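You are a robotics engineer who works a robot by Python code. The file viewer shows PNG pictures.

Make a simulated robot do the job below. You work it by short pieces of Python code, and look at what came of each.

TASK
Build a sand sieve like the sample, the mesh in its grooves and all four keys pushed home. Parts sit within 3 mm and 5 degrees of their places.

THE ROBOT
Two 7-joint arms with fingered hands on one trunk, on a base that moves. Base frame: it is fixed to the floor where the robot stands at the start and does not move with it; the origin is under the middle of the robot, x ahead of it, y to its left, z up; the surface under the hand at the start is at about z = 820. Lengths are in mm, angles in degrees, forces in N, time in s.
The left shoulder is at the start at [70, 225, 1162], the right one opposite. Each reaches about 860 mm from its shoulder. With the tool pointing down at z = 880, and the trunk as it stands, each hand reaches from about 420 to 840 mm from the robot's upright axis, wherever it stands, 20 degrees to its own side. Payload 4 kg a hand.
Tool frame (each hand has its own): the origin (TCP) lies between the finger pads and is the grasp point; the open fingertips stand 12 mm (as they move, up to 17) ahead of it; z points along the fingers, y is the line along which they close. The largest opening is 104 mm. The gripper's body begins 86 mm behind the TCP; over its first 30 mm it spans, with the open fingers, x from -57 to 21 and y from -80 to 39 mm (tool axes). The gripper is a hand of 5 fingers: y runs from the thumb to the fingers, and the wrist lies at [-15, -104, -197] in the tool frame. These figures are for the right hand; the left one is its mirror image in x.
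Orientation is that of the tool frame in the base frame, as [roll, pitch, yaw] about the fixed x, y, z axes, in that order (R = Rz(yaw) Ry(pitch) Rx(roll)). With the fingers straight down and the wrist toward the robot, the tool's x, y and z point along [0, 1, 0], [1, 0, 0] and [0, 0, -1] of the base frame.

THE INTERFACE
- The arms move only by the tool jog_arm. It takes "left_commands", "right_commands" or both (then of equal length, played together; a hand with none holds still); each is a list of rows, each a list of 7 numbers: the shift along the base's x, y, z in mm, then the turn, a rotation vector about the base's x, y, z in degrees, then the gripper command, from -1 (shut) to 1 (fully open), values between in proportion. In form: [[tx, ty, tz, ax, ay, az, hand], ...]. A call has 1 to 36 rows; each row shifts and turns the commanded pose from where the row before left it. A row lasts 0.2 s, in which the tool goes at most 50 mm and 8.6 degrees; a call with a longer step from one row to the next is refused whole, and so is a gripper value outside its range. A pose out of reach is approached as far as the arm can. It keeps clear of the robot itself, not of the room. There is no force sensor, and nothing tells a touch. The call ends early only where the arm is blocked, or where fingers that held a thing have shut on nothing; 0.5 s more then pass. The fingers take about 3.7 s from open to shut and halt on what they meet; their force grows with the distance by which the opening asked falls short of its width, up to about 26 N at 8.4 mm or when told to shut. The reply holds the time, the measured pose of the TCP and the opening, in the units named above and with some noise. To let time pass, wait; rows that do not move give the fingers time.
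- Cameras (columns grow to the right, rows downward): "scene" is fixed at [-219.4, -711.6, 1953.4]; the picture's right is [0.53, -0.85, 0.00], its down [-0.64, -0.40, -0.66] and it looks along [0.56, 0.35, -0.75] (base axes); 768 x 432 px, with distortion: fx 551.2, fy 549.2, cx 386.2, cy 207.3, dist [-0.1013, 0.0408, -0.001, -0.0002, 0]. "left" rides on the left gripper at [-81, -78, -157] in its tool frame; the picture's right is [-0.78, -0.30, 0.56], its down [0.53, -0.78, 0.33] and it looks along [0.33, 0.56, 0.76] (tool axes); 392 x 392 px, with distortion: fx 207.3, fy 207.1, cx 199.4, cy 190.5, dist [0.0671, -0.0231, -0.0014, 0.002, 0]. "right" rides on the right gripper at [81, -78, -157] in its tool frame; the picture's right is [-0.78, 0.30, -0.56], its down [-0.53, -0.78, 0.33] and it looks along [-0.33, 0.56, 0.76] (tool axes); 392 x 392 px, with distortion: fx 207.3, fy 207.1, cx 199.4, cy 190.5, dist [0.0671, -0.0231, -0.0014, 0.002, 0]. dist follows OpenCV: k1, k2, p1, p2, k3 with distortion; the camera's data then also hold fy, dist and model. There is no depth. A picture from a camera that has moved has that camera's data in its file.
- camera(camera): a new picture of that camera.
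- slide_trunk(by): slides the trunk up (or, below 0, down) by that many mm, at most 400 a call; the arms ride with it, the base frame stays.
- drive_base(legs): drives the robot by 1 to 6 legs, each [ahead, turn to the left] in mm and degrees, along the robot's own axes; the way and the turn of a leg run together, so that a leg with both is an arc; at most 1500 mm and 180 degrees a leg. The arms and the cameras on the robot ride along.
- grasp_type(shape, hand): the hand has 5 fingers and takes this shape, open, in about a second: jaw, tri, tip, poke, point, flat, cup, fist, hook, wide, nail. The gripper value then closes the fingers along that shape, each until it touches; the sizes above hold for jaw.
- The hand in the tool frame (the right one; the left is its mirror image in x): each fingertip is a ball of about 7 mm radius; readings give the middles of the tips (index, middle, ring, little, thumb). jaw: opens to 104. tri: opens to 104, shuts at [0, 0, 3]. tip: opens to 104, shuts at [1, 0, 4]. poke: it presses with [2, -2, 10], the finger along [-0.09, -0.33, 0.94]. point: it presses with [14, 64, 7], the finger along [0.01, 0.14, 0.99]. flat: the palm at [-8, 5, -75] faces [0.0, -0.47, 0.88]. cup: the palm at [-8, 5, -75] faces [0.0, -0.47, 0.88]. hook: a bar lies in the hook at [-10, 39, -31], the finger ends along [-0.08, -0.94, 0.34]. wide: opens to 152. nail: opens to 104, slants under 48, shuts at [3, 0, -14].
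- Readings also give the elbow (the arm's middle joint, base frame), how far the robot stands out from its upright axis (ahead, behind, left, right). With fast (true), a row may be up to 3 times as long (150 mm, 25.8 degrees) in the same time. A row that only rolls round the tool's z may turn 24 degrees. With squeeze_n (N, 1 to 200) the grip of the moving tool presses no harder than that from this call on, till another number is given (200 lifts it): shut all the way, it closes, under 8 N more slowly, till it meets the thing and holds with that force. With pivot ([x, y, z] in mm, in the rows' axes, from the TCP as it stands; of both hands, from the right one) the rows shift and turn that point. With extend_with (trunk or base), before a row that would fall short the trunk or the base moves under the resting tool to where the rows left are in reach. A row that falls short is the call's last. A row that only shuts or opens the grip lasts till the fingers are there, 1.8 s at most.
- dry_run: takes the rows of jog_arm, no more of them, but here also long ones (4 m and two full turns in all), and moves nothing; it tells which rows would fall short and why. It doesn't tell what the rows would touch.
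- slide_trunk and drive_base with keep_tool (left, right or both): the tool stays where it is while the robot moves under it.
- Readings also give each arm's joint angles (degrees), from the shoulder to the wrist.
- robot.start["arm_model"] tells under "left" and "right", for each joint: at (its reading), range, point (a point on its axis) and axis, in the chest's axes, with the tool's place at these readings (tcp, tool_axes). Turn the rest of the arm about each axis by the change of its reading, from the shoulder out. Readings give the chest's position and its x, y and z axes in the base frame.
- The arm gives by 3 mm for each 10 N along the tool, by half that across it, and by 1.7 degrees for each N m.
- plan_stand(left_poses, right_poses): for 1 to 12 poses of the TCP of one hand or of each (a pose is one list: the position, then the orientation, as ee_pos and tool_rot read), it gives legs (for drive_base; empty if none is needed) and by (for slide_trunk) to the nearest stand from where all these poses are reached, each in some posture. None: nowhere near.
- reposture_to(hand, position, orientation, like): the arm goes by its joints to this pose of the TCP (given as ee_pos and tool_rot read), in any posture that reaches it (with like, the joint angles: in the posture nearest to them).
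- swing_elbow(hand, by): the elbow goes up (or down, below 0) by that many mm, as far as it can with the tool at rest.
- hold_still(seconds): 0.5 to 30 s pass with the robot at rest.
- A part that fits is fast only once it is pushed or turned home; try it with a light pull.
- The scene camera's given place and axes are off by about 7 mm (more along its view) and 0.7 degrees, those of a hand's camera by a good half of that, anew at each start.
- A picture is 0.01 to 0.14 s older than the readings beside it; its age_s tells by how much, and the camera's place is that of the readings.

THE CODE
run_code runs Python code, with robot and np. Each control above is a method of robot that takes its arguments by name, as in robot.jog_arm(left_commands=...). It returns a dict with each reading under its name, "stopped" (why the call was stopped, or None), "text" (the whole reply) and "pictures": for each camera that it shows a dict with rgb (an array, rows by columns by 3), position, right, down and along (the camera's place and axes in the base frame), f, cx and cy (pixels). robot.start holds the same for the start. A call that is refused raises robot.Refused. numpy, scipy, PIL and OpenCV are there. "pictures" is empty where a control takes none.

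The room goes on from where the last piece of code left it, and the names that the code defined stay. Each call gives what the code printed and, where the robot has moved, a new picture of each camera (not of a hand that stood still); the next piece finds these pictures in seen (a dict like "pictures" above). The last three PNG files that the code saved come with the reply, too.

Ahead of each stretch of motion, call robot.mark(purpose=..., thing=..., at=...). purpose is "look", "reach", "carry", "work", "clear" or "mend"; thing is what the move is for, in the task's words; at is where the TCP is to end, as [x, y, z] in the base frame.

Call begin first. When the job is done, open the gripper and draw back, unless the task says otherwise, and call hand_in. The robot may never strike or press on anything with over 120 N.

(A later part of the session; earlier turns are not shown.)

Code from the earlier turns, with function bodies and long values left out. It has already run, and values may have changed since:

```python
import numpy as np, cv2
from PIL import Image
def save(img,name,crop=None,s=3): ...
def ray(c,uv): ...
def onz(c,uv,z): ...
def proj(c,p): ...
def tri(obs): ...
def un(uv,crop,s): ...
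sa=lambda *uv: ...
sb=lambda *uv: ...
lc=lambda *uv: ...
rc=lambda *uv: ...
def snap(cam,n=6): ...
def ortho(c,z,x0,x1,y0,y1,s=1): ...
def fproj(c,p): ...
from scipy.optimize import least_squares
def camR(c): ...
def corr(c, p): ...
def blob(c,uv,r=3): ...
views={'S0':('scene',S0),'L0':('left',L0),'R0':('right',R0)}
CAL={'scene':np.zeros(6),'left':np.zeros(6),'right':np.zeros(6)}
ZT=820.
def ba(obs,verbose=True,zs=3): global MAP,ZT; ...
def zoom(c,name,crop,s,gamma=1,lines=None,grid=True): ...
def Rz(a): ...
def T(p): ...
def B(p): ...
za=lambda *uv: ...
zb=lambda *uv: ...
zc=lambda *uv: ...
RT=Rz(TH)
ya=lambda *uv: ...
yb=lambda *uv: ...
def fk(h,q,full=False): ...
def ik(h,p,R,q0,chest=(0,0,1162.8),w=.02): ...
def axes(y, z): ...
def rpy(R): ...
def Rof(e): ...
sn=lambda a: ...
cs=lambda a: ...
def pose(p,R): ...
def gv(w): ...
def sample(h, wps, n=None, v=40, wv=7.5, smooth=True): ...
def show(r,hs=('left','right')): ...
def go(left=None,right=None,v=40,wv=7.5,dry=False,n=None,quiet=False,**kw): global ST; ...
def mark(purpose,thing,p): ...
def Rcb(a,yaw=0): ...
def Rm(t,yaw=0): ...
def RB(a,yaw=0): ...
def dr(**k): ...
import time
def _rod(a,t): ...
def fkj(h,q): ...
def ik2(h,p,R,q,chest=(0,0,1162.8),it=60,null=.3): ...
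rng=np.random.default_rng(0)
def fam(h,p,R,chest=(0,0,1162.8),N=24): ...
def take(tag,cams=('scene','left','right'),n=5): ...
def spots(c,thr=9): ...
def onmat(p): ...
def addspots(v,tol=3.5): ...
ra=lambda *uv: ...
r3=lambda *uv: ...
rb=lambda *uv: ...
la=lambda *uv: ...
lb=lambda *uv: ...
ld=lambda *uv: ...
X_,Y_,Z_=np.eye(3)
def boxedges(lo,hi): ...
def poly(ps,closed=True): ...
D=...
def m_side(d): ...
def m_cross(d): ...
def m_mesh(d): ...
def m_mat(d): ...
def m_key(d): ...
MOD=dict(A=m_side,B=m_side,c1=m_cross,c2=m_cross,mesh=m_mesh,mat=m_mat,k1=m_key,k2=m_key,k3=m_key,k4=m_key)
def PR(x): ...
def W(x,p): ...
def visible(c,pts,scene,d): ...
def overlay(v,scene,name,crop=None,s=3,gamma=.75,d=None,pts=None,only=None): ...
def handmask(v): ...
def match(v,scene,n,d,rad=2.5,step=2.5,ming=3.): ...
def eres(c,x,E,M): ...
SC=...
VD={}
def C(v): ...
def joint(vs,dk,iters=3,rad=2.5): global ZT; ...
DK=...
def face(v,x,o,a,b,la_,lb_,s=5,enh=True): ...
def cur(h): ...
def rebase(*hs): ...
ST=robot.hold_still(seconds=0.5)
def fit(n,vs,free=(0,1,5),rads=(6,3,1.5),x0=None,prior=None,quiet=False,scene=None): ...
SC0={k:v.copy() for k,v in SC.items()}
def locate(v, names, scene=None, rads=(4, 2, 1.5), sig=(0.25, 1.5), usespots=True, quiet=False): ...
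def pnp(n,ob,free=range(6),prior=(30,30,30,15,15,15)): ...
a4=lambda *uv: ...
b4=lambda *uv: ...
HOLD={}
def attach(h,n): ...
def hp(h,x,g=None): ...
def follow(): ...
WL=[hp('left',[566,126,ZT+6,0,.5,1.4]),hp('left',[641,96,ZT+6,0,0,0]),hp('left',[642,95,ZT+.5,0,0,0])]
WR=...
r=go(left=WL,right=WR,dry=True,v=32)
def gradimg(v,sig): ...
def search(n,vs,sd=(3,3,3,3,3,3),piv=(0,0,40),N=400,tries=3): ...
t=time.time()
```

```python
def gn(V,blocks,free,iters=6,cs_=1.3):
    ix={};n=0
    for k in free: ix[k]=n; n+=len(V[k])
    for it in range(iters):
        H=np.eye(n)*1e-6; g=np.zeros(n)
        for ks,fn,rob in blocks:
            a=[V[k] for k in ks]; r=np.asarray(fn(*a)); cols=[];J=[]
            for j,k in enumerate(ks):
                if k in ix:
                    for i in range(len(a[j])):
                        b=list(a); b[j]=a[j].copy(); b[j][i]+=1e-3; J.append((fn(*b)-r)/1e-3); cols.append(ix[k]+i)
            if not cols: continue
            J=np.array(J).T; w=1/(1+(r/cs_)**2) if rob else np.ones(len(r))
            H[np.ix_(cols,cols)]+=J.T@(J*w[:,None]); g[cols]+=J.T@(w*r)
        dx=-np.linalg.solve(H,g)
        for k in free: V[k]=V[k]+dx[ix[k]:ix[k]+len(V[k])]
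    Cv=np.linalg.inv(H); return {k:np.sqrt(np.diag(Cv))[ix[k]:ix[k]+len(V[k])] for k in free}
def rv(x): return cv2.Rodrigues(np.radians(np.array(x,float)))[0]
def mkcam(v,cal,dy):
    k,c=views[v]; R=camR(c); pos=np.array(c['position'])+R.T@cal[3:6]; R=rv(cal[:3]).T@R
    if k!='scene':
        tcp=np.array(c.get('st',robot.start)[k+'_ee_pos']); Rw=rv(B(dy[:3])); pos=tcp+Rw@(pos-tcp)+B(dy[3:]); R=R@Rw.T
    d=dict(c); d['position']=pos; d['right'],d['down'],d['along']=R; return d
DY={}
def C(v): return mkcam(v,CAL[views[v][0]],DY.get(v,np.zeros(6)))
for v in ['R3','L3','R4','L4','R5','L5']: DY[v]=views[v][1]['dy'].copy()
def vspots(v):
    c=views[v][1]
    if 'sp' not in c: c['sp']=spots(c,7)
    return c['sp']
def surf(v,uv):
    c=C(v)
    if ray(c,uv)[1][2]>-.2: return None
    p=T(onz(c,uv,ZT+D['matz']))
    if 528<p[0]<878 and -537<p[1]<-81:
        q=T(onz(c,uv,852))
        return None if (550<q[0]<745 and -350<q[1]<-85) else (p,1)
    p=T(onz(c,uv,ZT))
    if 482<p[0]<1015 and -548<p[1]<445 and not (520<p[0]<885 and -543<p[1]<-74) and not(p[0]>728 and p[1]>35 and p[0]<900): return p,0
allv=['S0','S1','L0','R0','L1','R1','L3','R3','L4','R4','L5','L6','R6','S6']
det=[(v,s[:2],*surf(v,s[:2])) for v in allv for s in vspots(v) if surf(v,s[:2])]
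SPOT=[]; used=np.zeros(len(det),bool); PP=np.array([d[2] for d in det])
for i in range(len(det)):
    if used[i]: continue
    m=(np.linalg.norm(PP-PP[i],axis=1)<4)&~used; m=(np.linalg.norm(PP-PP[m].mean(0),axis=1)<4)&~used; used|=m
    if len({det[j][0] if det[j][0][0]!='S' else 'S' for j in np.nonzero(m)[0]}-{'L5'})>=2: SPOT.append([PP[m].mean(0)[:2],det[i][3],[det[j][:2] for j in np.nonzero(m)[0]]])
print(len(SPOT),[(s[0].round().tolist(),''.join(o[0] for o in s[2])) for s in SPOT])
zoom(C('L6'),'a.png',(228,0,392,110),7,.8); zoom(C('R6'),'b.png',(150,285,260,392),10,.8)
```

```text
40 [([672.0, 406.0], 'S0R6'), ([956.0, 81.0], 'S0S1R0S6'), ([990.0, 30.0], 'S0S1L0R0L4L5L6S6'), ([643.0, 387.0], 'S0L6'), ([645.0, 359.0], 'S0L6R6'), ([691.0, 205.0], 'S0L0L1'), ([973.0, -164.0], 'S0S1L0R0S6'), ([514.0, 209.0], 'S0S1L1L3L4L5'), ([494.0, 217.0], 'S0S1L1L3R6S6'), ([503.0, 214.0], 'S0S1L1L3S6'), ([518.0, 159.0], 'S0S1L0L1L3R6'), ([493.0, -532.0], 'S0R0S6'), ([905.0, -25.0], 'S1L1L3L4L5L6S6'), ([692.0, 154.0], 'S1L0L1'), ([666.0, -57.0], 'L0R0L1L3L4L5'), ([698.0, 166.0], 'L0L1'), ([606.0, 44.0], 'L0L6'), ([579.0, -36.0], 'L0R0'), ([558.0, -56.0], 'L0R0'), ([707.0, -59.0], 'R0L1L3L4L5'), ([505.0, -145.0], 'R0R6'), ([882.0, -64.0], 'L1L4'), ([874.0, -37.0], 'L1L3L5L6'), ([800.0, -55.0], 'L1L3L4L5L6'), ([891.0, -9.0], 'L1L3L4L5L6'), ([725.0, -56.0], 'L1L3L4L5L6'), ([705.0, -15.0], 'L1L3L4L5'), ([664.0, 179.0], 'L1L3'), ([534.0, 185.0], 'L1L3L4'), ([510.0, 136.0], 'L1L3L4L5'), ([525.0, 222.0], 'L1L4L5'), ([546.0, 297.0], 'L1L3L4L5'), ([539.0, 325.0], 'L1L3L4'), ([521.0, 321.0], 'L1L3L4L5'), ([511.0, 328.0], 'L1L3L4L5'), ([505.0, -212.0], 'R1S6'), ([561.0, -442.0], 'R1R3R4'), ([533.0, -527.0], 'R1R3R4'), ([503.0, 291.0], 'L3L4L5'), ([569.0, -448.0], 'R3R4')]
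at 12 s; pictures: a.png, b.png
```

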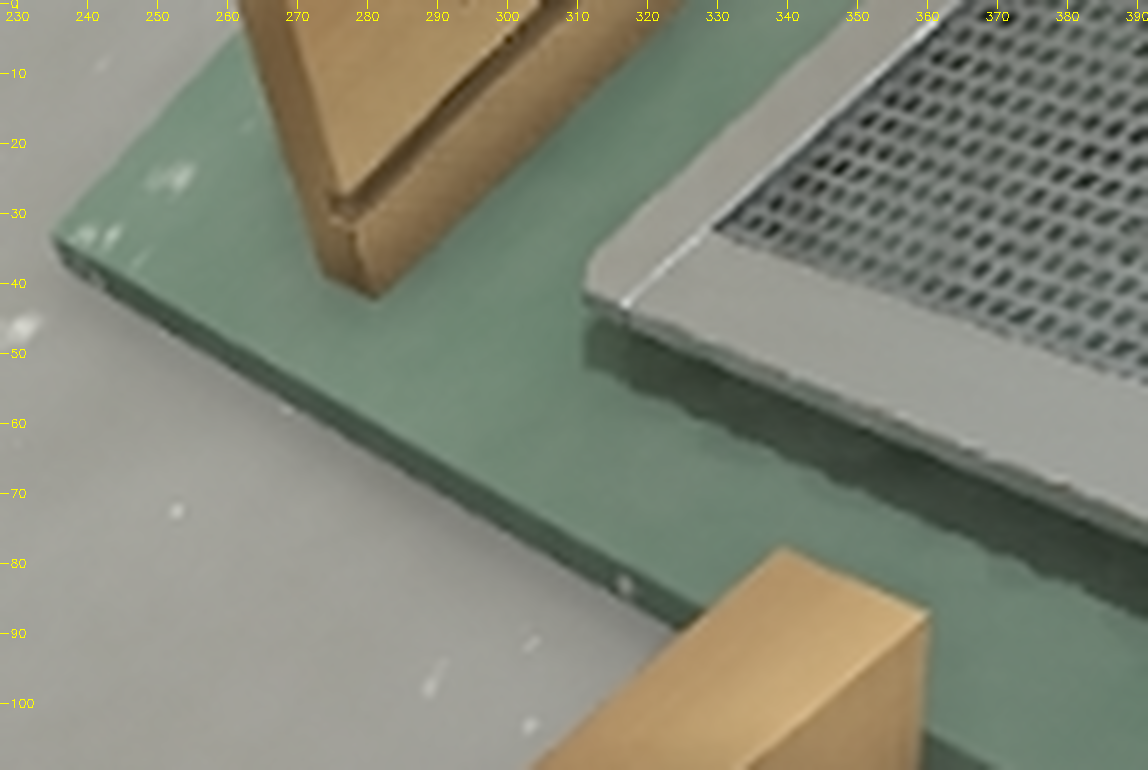

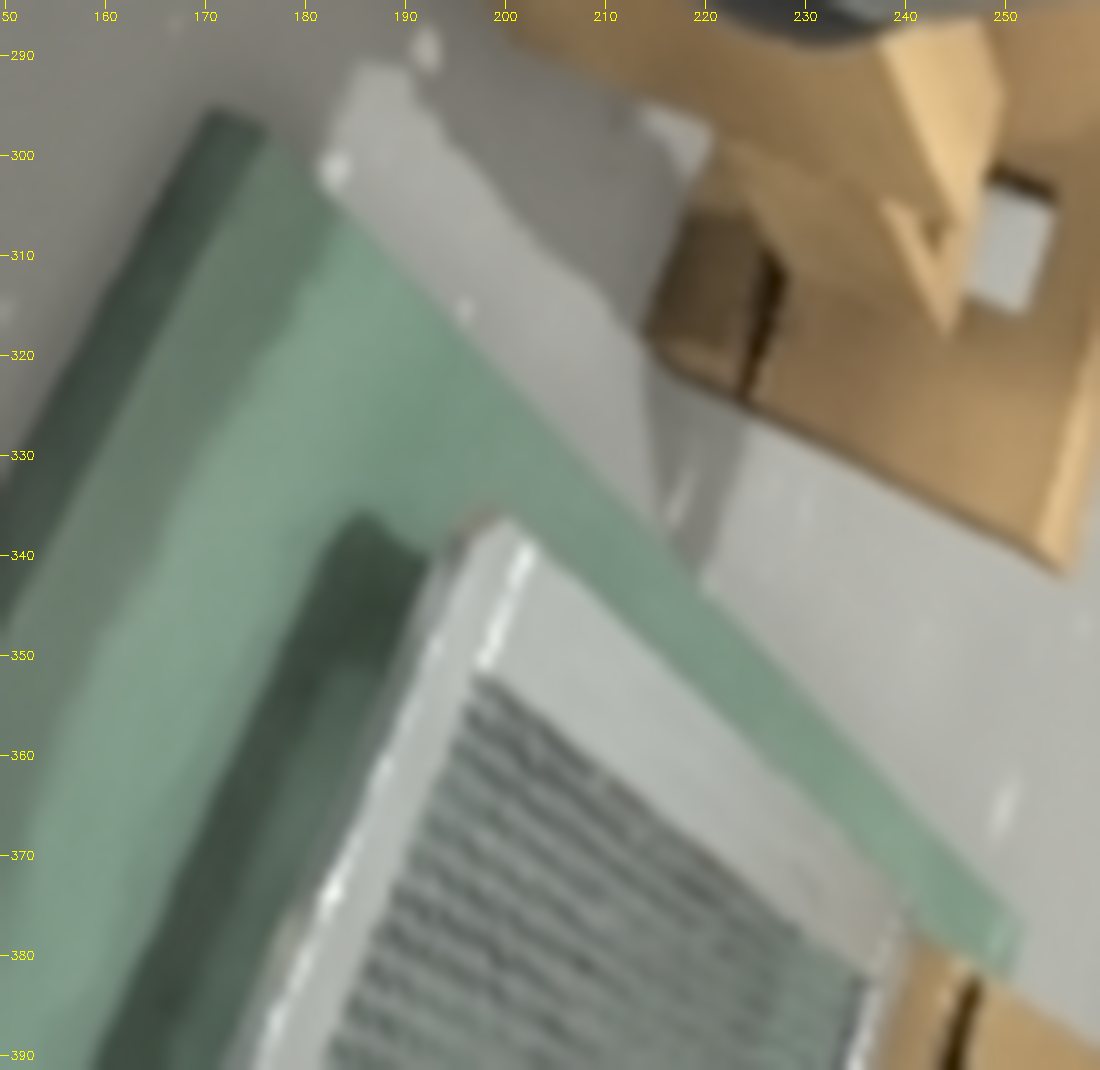

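```python
def m_sample(d):
    E=[];Bx=[]; s=d['s']/2; t=d['t']; H=d['H']; L=d['L']/2; m=d['m']/2; c=d['tc']/2
    for g in(-1,1):
        lo,hi=(min(g*s,g*(s+t)),-L,0),(max(g*s,g*(s+t)),L,H); E+=boxedges(lo,hi); Bx.append((lo,hi))
        Bx.append(((-s,g*m-c,0),(s,g*m+c,H))); Bx.append(((-d['e'],g*m-c,d['tz0']),(d['e'],g*m+c,d['tz1'])))
        for y in(-c,c): E+=poly([(-s,g*m+y,H),(s,g*m+y,H)],False)
        for k in(-1,1): Bx.append(((k*110-10,g*m-5,49),(k*110+10,g*m+5,88)))
    Bx.append(((-s,-m,-40),(s,m,18)))
    return E,Bx,[]
def m_tab(d):
    return poly([(0,-500,0),(0,500,0),(500,500,0)],False)+poly([(0,-500,0),(540,-500,0)],False),[],[]
MOD.update(sample=m_sample,tab=m_tab)
SC['sample']=np.array([796.4,185,944.5,0,-60,-.3]); SC['tab']=np.array([479,-51,ZT,0,0,-.33])
D.update(mt=4.,matx=358,maty=463); SC['mat'][:2]+=[-1,-1.5]
DEP={m_side:['L','t','H','m','mw','mz0','mz1'],m_cross:['s','tc','Hc','tz0','tz1','e','ck','h0','h1','hw'],m_mesh:['ma','mb','mt','mf','mg'],m_mat:['matx','maty','matz'],m_sample:['s','t','H','L','m','tc'],m_tab:[],m_key:['kw','kt']}
D['mg']=12.
def m_mesh(d):
    a,b,f,g=d['ma']/2,d['mb']/2,d['mf'],d['mg']; lo,hi=(-a,-b,-d['mt']),(a,b,0); k=4; E=[]
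    for z in(0,-d['mt']):
        for s in(-1,1): E+=poly([(s*a,-b+k,z),(s*a,b-k,z)],False)+poly([(-a+k,s*b,z),(a-k,s*b,z)],False)
    return E+poly([(-a+f,-b+g,0),(a-f,-b+g,0),(a-f,b-g,0),(-a+f,b-g,0)]),[(lo,hi)],[]
MOD['mesh']=m_mesh; DEP[m_mesh]=['ma','mb','mt','mf','mg']
# pose variables: (part, kind) kind: table / mat / flat / free
PV={'A0':('A','table',SC0['A']),'A3':('A','table',np.array([567,128.5,ZT,0,0,-5.])),'A5':('A','free',np.array([565.04,126.69,823.36,-.45,1.08,1.59])),'A6':('A','free',SC['A']+[-1.4,1.6,5,.4,.7,-.4]),
 'c20':('c2','mat',SC0['c2']),'c25':('c2','free',np.array([680.6,-514.02,832.63,7.79,-.11,-7.65])),'c26':('c2','free',SC['c2']+[1.1,-2.9,1.5,.8,0,.2]),
 'B':('B','mat',SC0['B']),'c1':('c1','mat',SC0['c1']),'mesh':('mesh','flat',SC0['mesh']),'mat':('mat','mat',SC['mat']),'sample':('sample','free',SC['sample']),'tab':('tab','table',SC['tab'])}
PV={k:list(v) for k,v in PV.items()}
stat=['B','c1','mesh','mat','sample','tab']
EP={v:stat+['A0','c20'] for v in['S0','S1','L0','R0','L1','R1']}; EP.update({v:stat+['A3','c20'] for v in['S3','L3','R3','L4','R4']}); EP.update({v:stat+['A5','c25'] for v in['L5','R5']}); EP.update({v:stat+['A6','c26'] for v in['L6','R6','S6']})
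def full(kind,y,zt,mz):
    return np.array(y) if kind=='free' else np.array([y[0],y[1],y[3] if kind=='flat' else zt+(mz if kind=='mat' else 0),0,0,y[2]])
def part(kind,x): return np.array(x,float) if kind=='free' else np.array(x,float)[[0,1,5,2] if kind=='flat' else [0,1,5]]
_EC={}
def edges(m,vals):
    key=(m,vals)
    if key not in _EC:
        if len(_EC)>3000: _EC.clear()
        _EC[key]=np.array(m({**D,**dict(zip(DEP[m],vals))})[0])
    return _EC[key]
def adjust(vs,pvs,rads=(3,1.5),calib=False,dk=(),quiet=False,extra=(),sig=(.15,1.)):
    global ZT
    for rad in rads:
        V={'zt':np.array([ZT])}; V.update({'cal'+k:c.copy() for k,c in CAL.items()}); V.update({'d'+k:np.array([float(x)]) for k,x in D.items()})
        V.update({'dy'+v:DY.get(v,np.zeros(6)).copy() for v in vs}); V.update({'p'+k:part(kd,x) for k,(n,kd,x) in PV.items()}); V.update({'s%d'%i:np.array(s[0]) for i,s in enumerate(SPOT)})
        bl=[];info=[]
        for v in vs:
            k=views[v][0]; sc={PV[p][0]:PV[p][2] for p in EP[v]}
            for p in EP[v]:
                n,kd,_=PV[p]; M=match(v,sc,n,D,min(rad,2) if k=='scene' else rad)
                if M is None or len(M)<4: continue
                def fn(cal,dy,y,zt,mz,*dv,v=v,n=n,kd=kd,M=M): return eres(mkcam(v,cal,dy),full(kd,y,zt[0],mz[0]),edges(MOD[n],tuple(float(a[0]) for a in dv) if n!='mat' else (dv[0][0],dv[1][0],mz[0])),M)/(.8 if n in('mat','tab','sample') else .55)
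                bl.append((['cal'+k,'dy'+v,'p'+p,'zt','dmatz']+['d'+a for a in DEP[MOD[n]] if a!='matz'],fn,True)); info.append((v,p,len(bl)-1))
            sp=vspots(v); c=C(v)
            for i,s in enumerate(SPOT):
                P3=B([*s[0],ZT+s[1]*D['matz']])
                if not len(sp) or (P3-c['position'])@c['along']<20: continue
                dd=np.linalg.norm(sp[:,:2]-fproj(c,P3)[0],axis=1)
                if dd.min()<rad: bl.append((['cal'+k,'dy'+v,'s%d'%i,'zt','dmatz'],lambda cal,dy,y,zt,mz,v=v,m=s[1],uv=sp[dd.argmin(),:2]:(fproj(mkcam(v,cal,dy),B([*y,zt[0]+m*mz[0]]))[0]-uv)/.25,True))
            bl.append((['dy'+v],lambda y:y/np.r_[[sig[0]]*3,[sig[1]]*3],False))
        for p in pvs: bl.append((['p'+p],lambda y,y0=V['p'+p].copy():(y-y0)/10,False))
        free=['dy'+v for v in vs if v[0]!='S']+['p'+p for p in pvs]+['d'+k for k in dk]
        for k in dk: bl.append((['d'+k],lambda y,y0=D[k]:(y-y0)/2,False))
        if calib:
            free+=['zt','calscene','calleft','calright']+['s%d'%i for i in range(len(SPOT))]
            bl+=[(['calscene'],lambda y:y/np.r_[[.5]*3,5,5,10],False),(['calleft'],lambda y:y/np.r_[[.3]*3,2.5,2.5,4],False),(['calright'],lambda y:y/np.r_[[.3]*3,2.5,2.5,4],False),(['zt'],lambda y:(y-820)/4,False)]
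            bl+=[(['s%d'%i],lambda y,y0=np.array(s[0]):(y-y0)/10,False) for i,s in enumerate(SPOT)]
        sd=gn(V,bl+list(extra),free,5,max(1.3,rad*.7))
        ZT=float(V['zt'][0])
        for k in CAL: CAL[k]=V['cal'+k]
        for k in D: D[k]=float(V['d'+k][0])
        for v in vs: DY[v]=V['dy'+v]
        for p in PV: PV[p][2]=full(PV[p][1],V['p'+p],ZT,D['matz'])
        for i,s in enumerate(SPOT): s[0]=V['s%d'%i]
    if not quiet:
        if calib: print('ZT',round(ZT,2),sd['zt'],{k:c.round(2).tolist() for k,c in CAL.items()},sd['calleft'],sd['calright'])
        if dk: print({k:round(D[k],1) for k in dk})
        for v in vs:
            if v[0]!='S': print(v,DY[v].round(2).tolist(),end='; ')
        print()
        for p in pvs: print(p,PV[p][2].round(2).tolist(),'sd',sd['p'+p].round(2).tolist(),[(v,len(r_),round(float(np.median(np.abs(r_)))*.55,2)) for v,pp,i in info if pp==p for r_ in[bl[i][1](*[V[k] for k in bl[i][0]])]])
t=time.time()
adjust(list(EP),list(PV),(3,2,1.5),True,DK+['mg']); print(time.time()-t)
def scn(v): return {PV[p][0]:PV[p][2] for p in EP[v]}
SC.update(scn('L6'))
overlay('R6',SC,'a.png',(100,100,320,392),4); overlay('L6',SC,'b.png',(60,0,392,350),3.5); overlay('S6',SC,'c.png',(285,130,415,270),8)
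```

```text
ZT 824.11 [1.6] {'scene': [-0.41, 0.48, 0.94, 0.66, -2.69, -15.03], 'left': [0.11, 0.25, 0.13, 2.17, 1.27, -0.13], 'right': [0.23, 0.13, 0.42, -1.51, -2.67, 1.82]} [0.1 0.1 0.1 1.  0.9 1.6] [0.1 0.1 0.1 1.2 0.8 1.4]
{'L': 319.9, 't': 16.1, 'H': 59.4, 'm': 256.0, 'mw': 17.1, 'mz0': 28.3, 'mz1': 50.4, 's': 169.9, 'tc': 16.2, 'Hc': 59.3, 'tz0': 27.6, 'tz1': 49.7, 'e': 131.1, 'ck': 2.5, 'h0': 100.2, 'h1': 111.9, 'hw': 8.1, 'ma': 181.7, 'mb': 249.7, 'mt': 0.6, 'mf': 13.2, 'matx': 359.3, 'maty': 460.5, 'matz': 8.3, 'mg': 11.4}
L0 [0.01, 0.17, 0.02, -0.22, 0.2, 0.45]; R0 [-0.01, 0.04, 0.15, 0.42, 0.49, -0.24]; L1 [0.0, 0.01, -0.02, 1.16, -0.01, -0.48]; R1 [0.07, -0.04, 0.05, 0.25, -1.17, -0.48]; L3 [-0.04, -0.04, 0.01, -0.22, -0.62, 0.58]; R3 [0.02, -0.05, -0.07, -0.99, 0.13, 0.06]; L4 [-0.07, -0.02, -0.08, 0.01, -0.92, -0.54]; R4 [0.1, -0.06, -0.05, 0.76, 0.19, 0.38]; L5 [-0.0, -0.02, -0.02, -1.79, 0.43, -0.64]; R5 [0.12, -0.02, -0.03, 0.75, -0.12, 0.02]; L6 [0.03, -0.08, 0.03, 0.73, 0.72, 0.39]; R6 [-0.12, 0.18, -0.07, -0.94, 0.69, 0.06]; 
A0 [556.23, 184.23, 824.11, 0.0, 0.0, -4.25] sd [0.95, 0.79, 0.1] [('S0', 109, 0.11), ('S1', 95, 0.11), ('L0', 80, 0.24), ('L1', 129, 0.14), ('R1', 4, 0.39)]
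A3 [567.45, 127.31, 824.11, 0.0, 0.0, -4.93] sd [0.9, 0.78, 0.1] [('S3', 86, 0.09), ('L3', 82, 0.14), ('L4', 140, 0.17)]
A5 [563.83, 127.02, 824.18, -0.1, 0.87, 1.77] sd [0.91, 0.8, 1.59, 0.13, 0.15, 0.11] [('L5', 172, 0.1)]
A6 [642.84, 100.53, 824.43, -0.01, -1.7, 2.54] sd [0.89, 0.79, 1.58, 0.09, 0.14, 0.1] [('L6', 173, 0.11), ('R6', 29, 0.09), ('S6', 70, 0.11)]
c20 [682.47, -511.35, 832.44, 0.0, 0.0, -0.29] sd [0.9, 0.8, 0.1] [('S0', 28, 0.18), ('S1', 4, 0.1), ('R0', 45, 0.09), ('R1', 159, 0.11), ('S3', 4, 0.11), ('R3', 191, 0.14), ('R4', 161, 0.13)]
c25 [681.89, -514.58, 833.57, 8.03, 0.02, -7.61] sd [0.93, 0.83, 1.58, 0.21, 0.11, 0.13] [('R5', 184, 0.11)]
c26 [491.56, -38.01, 830.38, -0.99, 2.12, -2.23] sd [0.82, 0.79, 1.59, 0.18, 0.11, 0.13] [('L6', 33, 0.34), ('R6', 197, 0.18), ('S6', 23, 0.14)]
B [798.91, -253.92, 832.44, 0.0, 0.0, -0.28] sd [0.8, 0.86, 0.1] [('S0', 106, 0.09), ('S1', 130, 0.12), ('L0', 44, 0.11), ('R0', 124, 0.12), ('L1', 4, 0.34), ('R1', 82, 0.16), ('S3', 130, 0.12), ('R3', 78, 0.15), ('R4', 42, 0.24), ('R5', 41, 0.26), ('L6', 38, 0.18), ('R6', 7, 0.16), ('S6', 130, 0.12)]
c1 [682.84, -453.19, 832.44, 0.0, 0.0, -0.37] sd [0.86, 0.8, 0.1] [('S0', 37, 0.07), ('S1', 14, 0.05), ('R0', 80, 0.11), ('R1', 148, 0.14), ('S3', 16, 0.04), ('R3', 131, 0.14), ('R4', 121, 0.13), ('R5', 116, 0.16), ('S6', 45, 0.06)]
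mesh [647.93, -217.83, 853.7, 0.0, 0.0, -0.34] sd [0.77, 0.77, 0.1, 1.57] [('S0', 112, 0.11), ('S1', 150, 0.08), ('L0', 56, 0.16), ('R0', 231, 0.1), ('R1', 110, 0.18), ('S3', 150, 0.08), ('R3', 111, 0.17), ('R4', 93, 0.18), ('R5', 93, 0.19), ('L6', 25, 0.14), ('R6', 46, 0.18), ('S6', 150, 0.07)]
mat [703.03, -308.71, 832.44, 0.0, 0.0, -0.35] sd [0.8, 0.81, 0.09] [('S0', 61, 0.05), ('S1', 74, 0.05), ('L0', 14, 0.06), ('R0', 60, 0.11), ('L1', 51, 0.06), ('R1', 31, 0.11), ('S3', 74, 0.06), ('L3', 26, 0.07), ('R3', 16, 0.14), ('L4', 56, 0.08), ('R4', 32, 0.08), ('L5', 56, 0.09), ('R5', 26, 0.08), ('L6', 44, 0.11), ('R6', 41, 0.06), ('S6', 63, 0.05)]
sample [796.97, 185.72, 946.18, 0.14, -59.81, 0.07] sd [0.96, 0.88, 1.58, 0.09, 0.07, 0.12] [('S0', 200, 0.08), ('S1', 244, 0.06), ('L0', 227, 0.1), ('R0', 37, 0.23), ('L1', 179, 0.09), ('R1', 132, 0.11), ('S3', 245, 0.06), ('L3', 122, 0.1), ('R3', 140, 0.08), ('L4', 85, 0.12), ('R4', 143, 0.08), ('L5', 82, 0.11), ('R5', 143, 0.08), ('L6', 77, 0.15), ('R6', 45, 0.18), ('S6', 202, 0.07)]
tab [479.01, -52.38, 824.11, 0.0, 0.0, -0.26] sd [0.8, 0.79, 0.09] [('S0', 57, 0.11), ('S1', 55, 0.11), ('L0', 27, 0.09), ('R0', 18, 0.08), ('L1', 26, 0.11), ('R1', 50, 0.12), ('S3', 57, 0.12), ('L3', 22, 0.13), ('R3', 42, 0.14), ('L4', 13, 0.24), ('R4', 41, 0.15), ('L5', 13, 0.15), ('R5', 40, 0.14), ('R6', 36, 0.15), ('S6', 42, 0.15)]
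22.596739053726196
at 12 s; pictures: a.png, b.png, c.png
```

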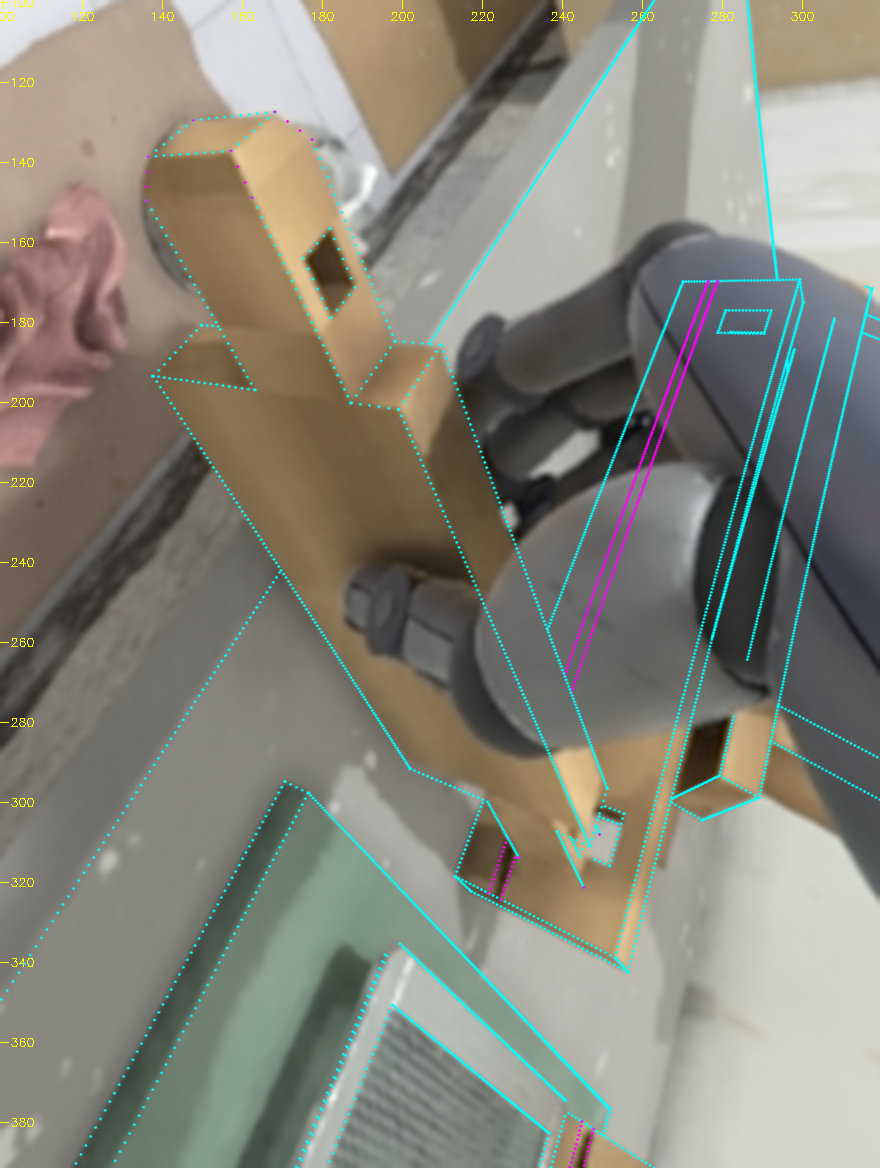

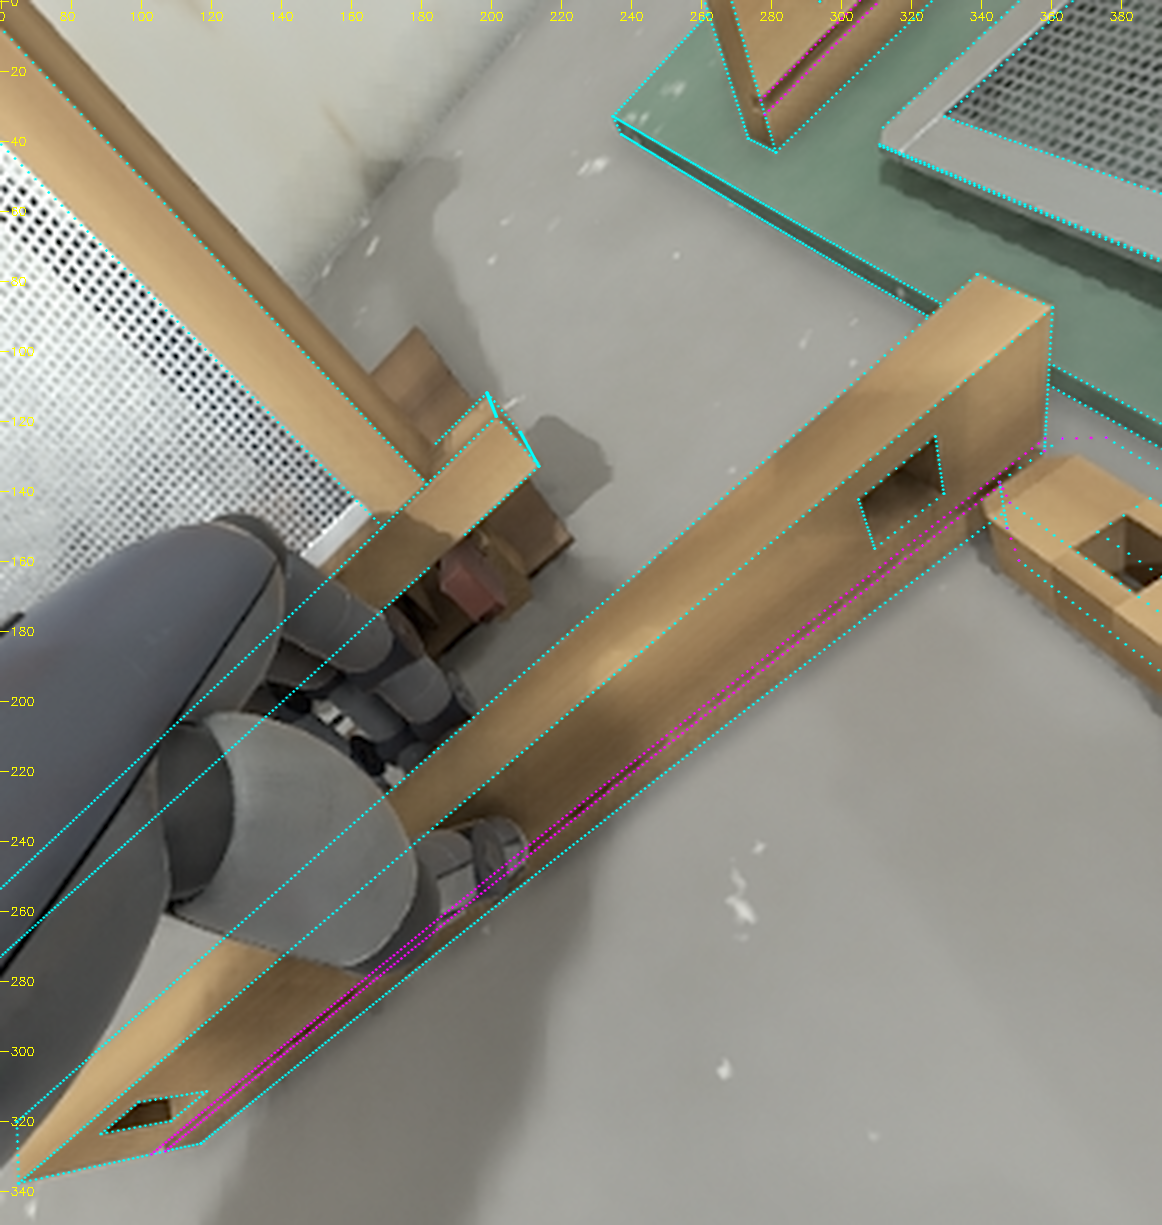

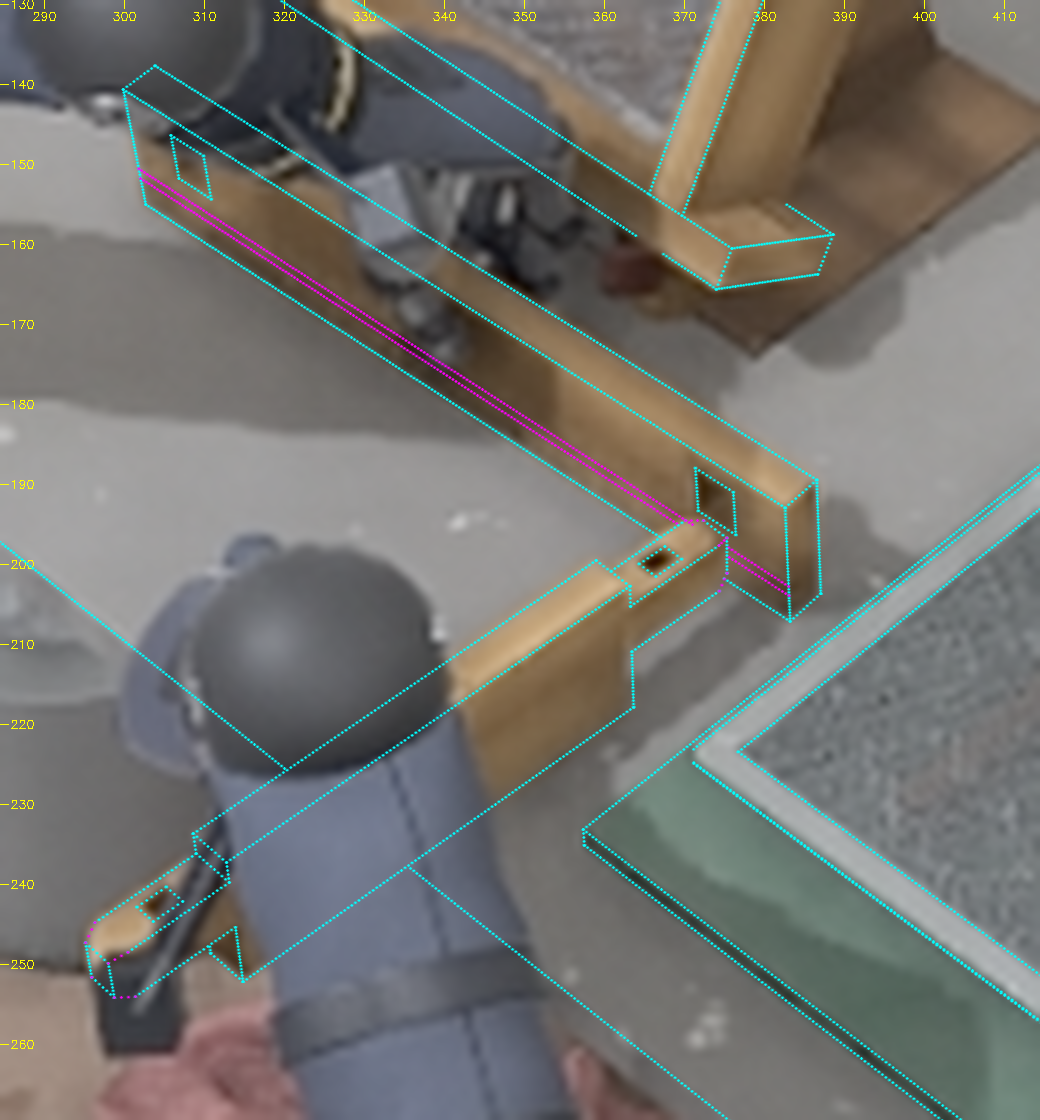

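```python
fit('c2',['R6'],free=range(6),rads=(2,1.5)); search('c2',['R6','L6'],sd=(1,1.5,1.5,1,.7,.7)); PV['c26'][2]=SC['c2']
adjust(['L6','R6','S6'],['A6','c26'],(2,1.5)); SC.update(scn('L6'))
def rel(a,b,p=(0,0,0)):
    xa,xb=SC[a],SC[b]; return (PR(xb)@np.array(p,float)+xb[:3]-xa[:3])@PR(xa), rpy(PR(xa).T@PR(xb))
print(rel('A','c2',(131,0,39)))
overlay('R6',SC,'a.png',(100,100,320,392),4); overlay('L6',SC,'b.png',(260,60,392,230),7)
```

```text
c2 [491.3, -37.03, 828.88, -1.6, 2.74, -1.59] sd [0.23, 0.16, 0.23, 0.18, 0.11, 0.1] {'R6': (201, 0.11)}
search c2 [492.3, -36.4, 828.1, -1.4, 2.5, -1.8] 135.1
L6 [0.04, -0.1, 0.05, 0.66, 0.66, 0.37]; R6 [-0.06, 0.18, 0.01, -0.01, 0.58, -0.38]; 
A6 [642.82, 100.43, 824.36, 0.04, -1.73, 2.58] sd [0.14, 0.11, 0.17, 0.08, 0.13, 0.04] [('L6', 174, 0.11), ('R6', 31, 0.08), ('S6', 70, 0.09)]
c26 [492.15, -37.09, 828.52, -1.43, 2.76, -1.52] sd [0.17, 0.16, 0.21, 0.14, 0.08, 0.07] [('L6', 72, 0.15), ('R6', 202, 0.11), ('S6', 23, 0.11)]
(array([ -23.1, -139.1,   37.6]), array([-1.6,  4.5, -4.1]))
at 12 s; pictures: a.png, b.png
```

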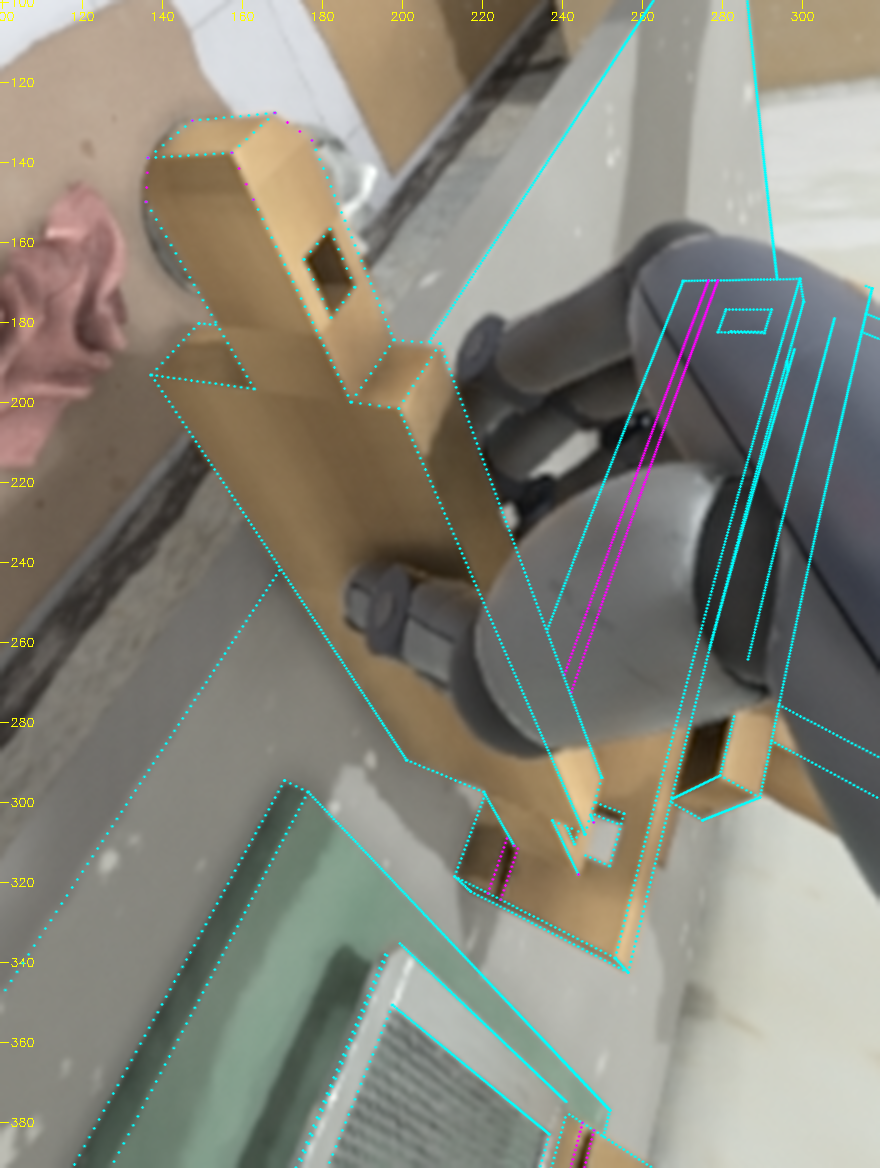

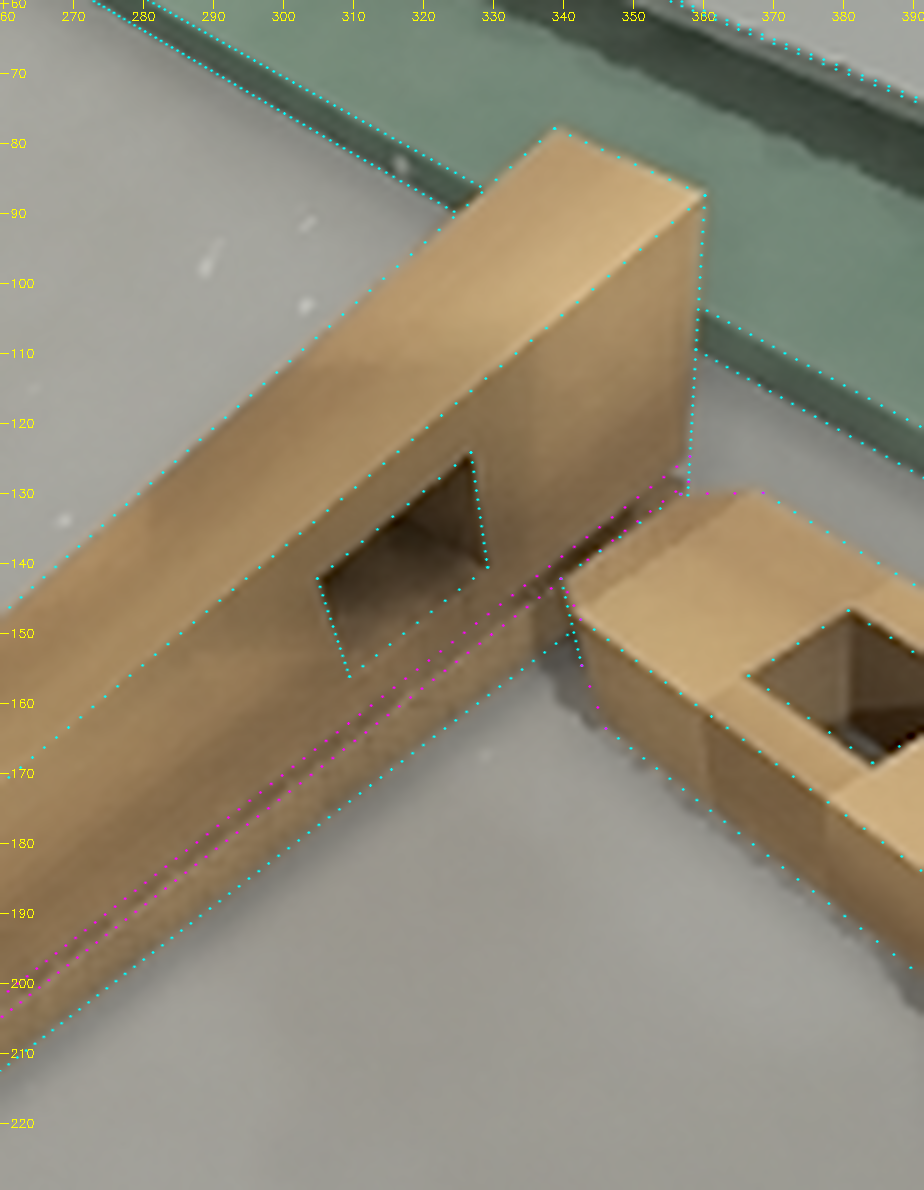

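```python
D['mt']=4.
CUR={PV[p][0]:p for p in EP['L6']}
def look(tag,parts,cams=('scene','left','right'),sd=(2,2,1.5,1.5,1.5,1.5),new=True,srch=True,kind='free',rads=(2.5,1.5)):
    if new: take(tag,cams); follow()
    vs=[k[0].upper()+str(tag) for k in cams]
    for n in parts: p=n+'_'+str(tag); PV[p]=[n,kind if isinstance(kind,str) else kind.get(n,'free'),SC[n].copy()]; CUR[n]=p
    for v in vs: EP[v]=[p for n,p in CUR.items() if n not in parts]
    adjust([v for v in vs if v[0]!='S'],[],(2,),quiet=True)
    for v in vs: EP[v]=list(CUR.values())
    for n in parts:
        if srch is True or (srch and n in srch): search(n,vs,sd=sd,N=240,tries=2)
        PV[CUR[n]][2]=SC[n].copy()
    adjust(vs,[CUR[n] for n in parts],rads); SC.update(scn(vs[0]))
    for h,(n,_,_) in list(HOLD.items()):
        if n in parts: attach(h,n)
attach('left','A'); attach('right','c2'); rebase('left','right')
w=hp('right',[499,-29,ZT+.4,0,0,0])
mark('carry','right cross bar to its mortise',w[0])
go(left=[hp('left',[642,99,ZT,0,0,0])],right=[w],n=3)
look(7,['A','c2']); print(rel('A','c2',(131,0,39)))
overlay('R7',SC,'a.png',(100,100,320,392),3); overlay('L7',SC,'b.png',(260,60,392,230),5)
```

```text
left T [640.9  88.4 862.9] err [-2.1 -1.1 -0.9] rot [ 0.   0.2 -0.1] w 9.6 q [80, 10, -94, 71, -125, 56, -129]
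right T [469.  -23.9 860. ] err [-0.1  3.3  3.3] rot [ 0.1  0.2 -0.1] w 9.1 q [18, 33, -28, 129, 43, -79, -50]
t 13.4 chest [0.7, -0.4, 1163.0] stopped None
search A [639.8, 96.7, 824.2, -0.1, 1.5, -1.0] 145.6
search c2 [499.3, -26.2, 825.6, -0.1, 1.2, 0.8] 176.3
L7 [0.17, 0.02, 0.14, -0.27, 0.29, -1.12]; R7 [0.03, -0.07, 0.05, -1.25, 0.67, 0.2]; 
A_7 [639.92, 96.74, 823.97, -0.04, 1.43, -0.99] sd [0.13, 0.09, 0.16, 0.07, 0.13, 0.04] [('S7', 76, 0.17), ('L7', 161, 0.12), ('R7', 58, 0.11)]
c2_7 [498.62, -26.55, 826.02, -0.41, 1.18, 0.89] sd [0.15, 0.14, 0.18, 0.12, 0.08, 0.07] [('S7', 32, 0.12), ('L7', 117, 0.16), ('R7', 205, 0.14)]
(array([  -8.4, -121.1,   38. ]), array([-0.4, -0.3,  1.9]))
at 13 s; pictures: scene, right, a.png, b.png
```

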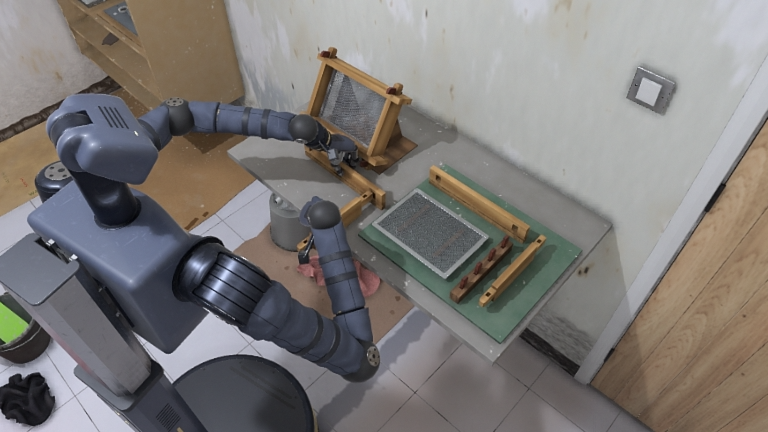

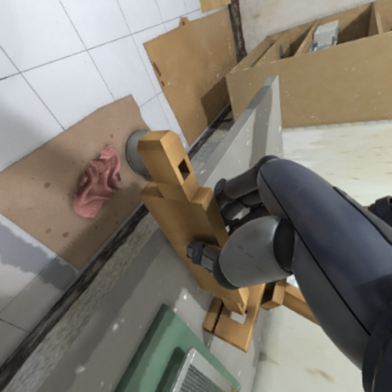

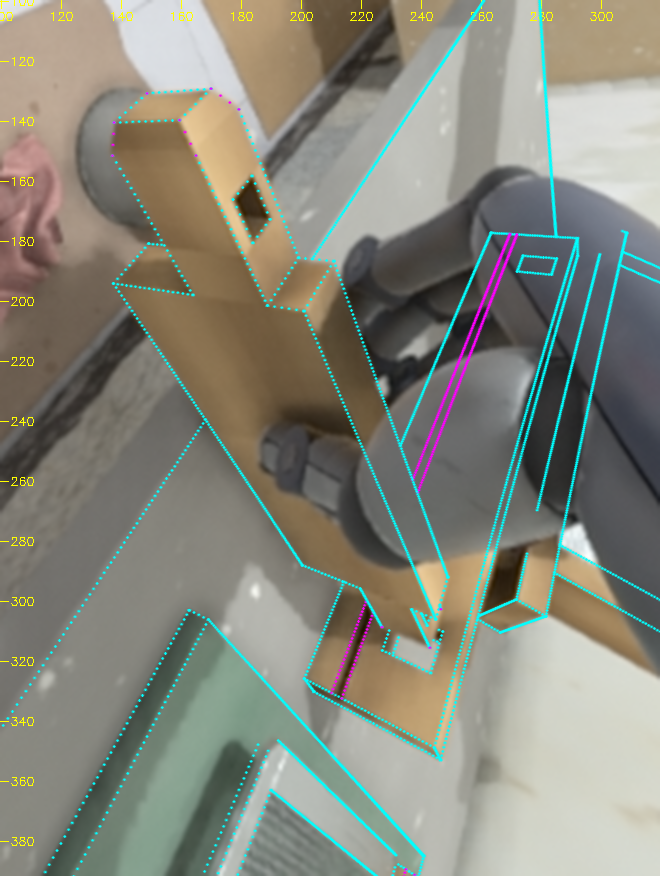

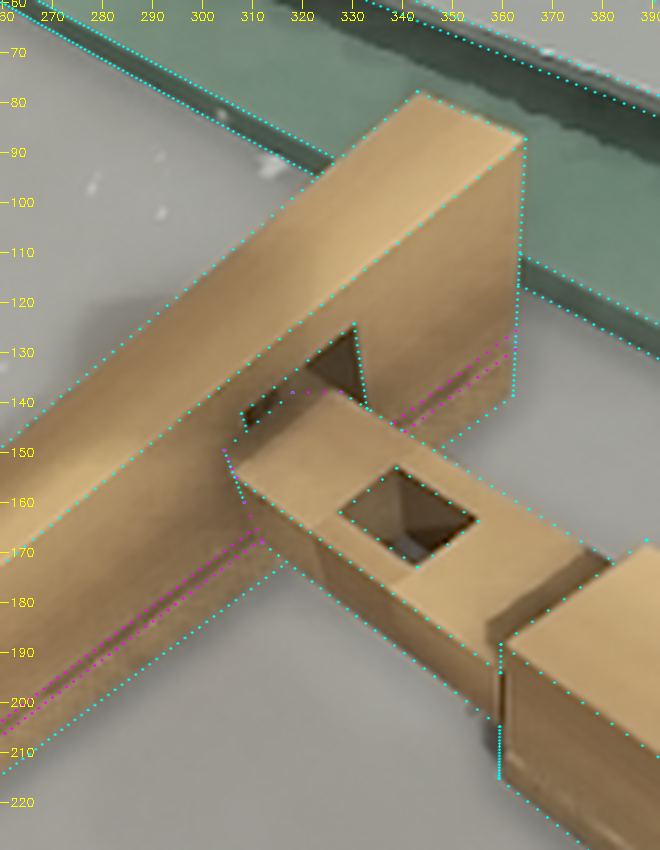

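```python
def inA(x,y,z=0,yaw=0,ref='A'):
    a=SC[ref]; o=a[:3]+PR(a)@[0,0,39]; p=o+Rz(a[5])@[x,y,0]; return [p[0],p[1],ZT+z,0,0,a[5]+yaw]
rebase('right')
go(right=[hp('right',inA(-140.5,-128,.2))],n=3)
look(8,['A','c2']); print(rel('A','c2',(131,0,39)))
overlay('L8',SC,'b.png',(260,60,392,230),5)
```

```text
left T [640.9  88.6 863. ] err [-2.1 -0.9 -0.8] rot [ 0.   0.2 -0.1] w 9.6 q [80, 10, -94, 71, -125, 56, -129]
right T [469.  -26.1 857.9] err [ 1.  -0.6  0.2] rot [ 0.1 -0.   0.3] w 8.9 q [16, 33, -28, 130, 40, -78, -48]
t 14.2 chest [0.7, -0.2, 1163.0] stopped None
search A [639.5, 96.6, 824.0, 0.1, 2.1, 0.6] 147.9
search c2 [499.5, -26.7, 824.4, 0.1, 0.3, 0.9] 179.2
L8 [0.16, 0.02, 0.11, -0.37, 0.13, -1.03]; R8 [0.02, -0.05, 0.35, -0.25, 1.72, 1.61]; 
A_8 [639.55, 97.19, 824.09, 0.01, 1.74, 0.47] sd [0.13, 0.11, 0.15, 0.07, 0.13, 0.04] [('S8', 80, 0.22), ('L8', 170, 0.1), ('R8', 28, 0.16)]
c2_8 [499.26, -26.81, 824.68, 0.04, 0.27, 1.02] sd [0.15, 0.14, 0.19, 0.11, 0.09, 0.07] [('S8', 37, 0.16), ('L8', 119, 0.15), ('R8', 200, 0.11)]
(array([ -11.3, -121.6,   38.7]), array([ 0. , -1.5,  0.6]))
at 14 s; pictures: scene, b.png
```

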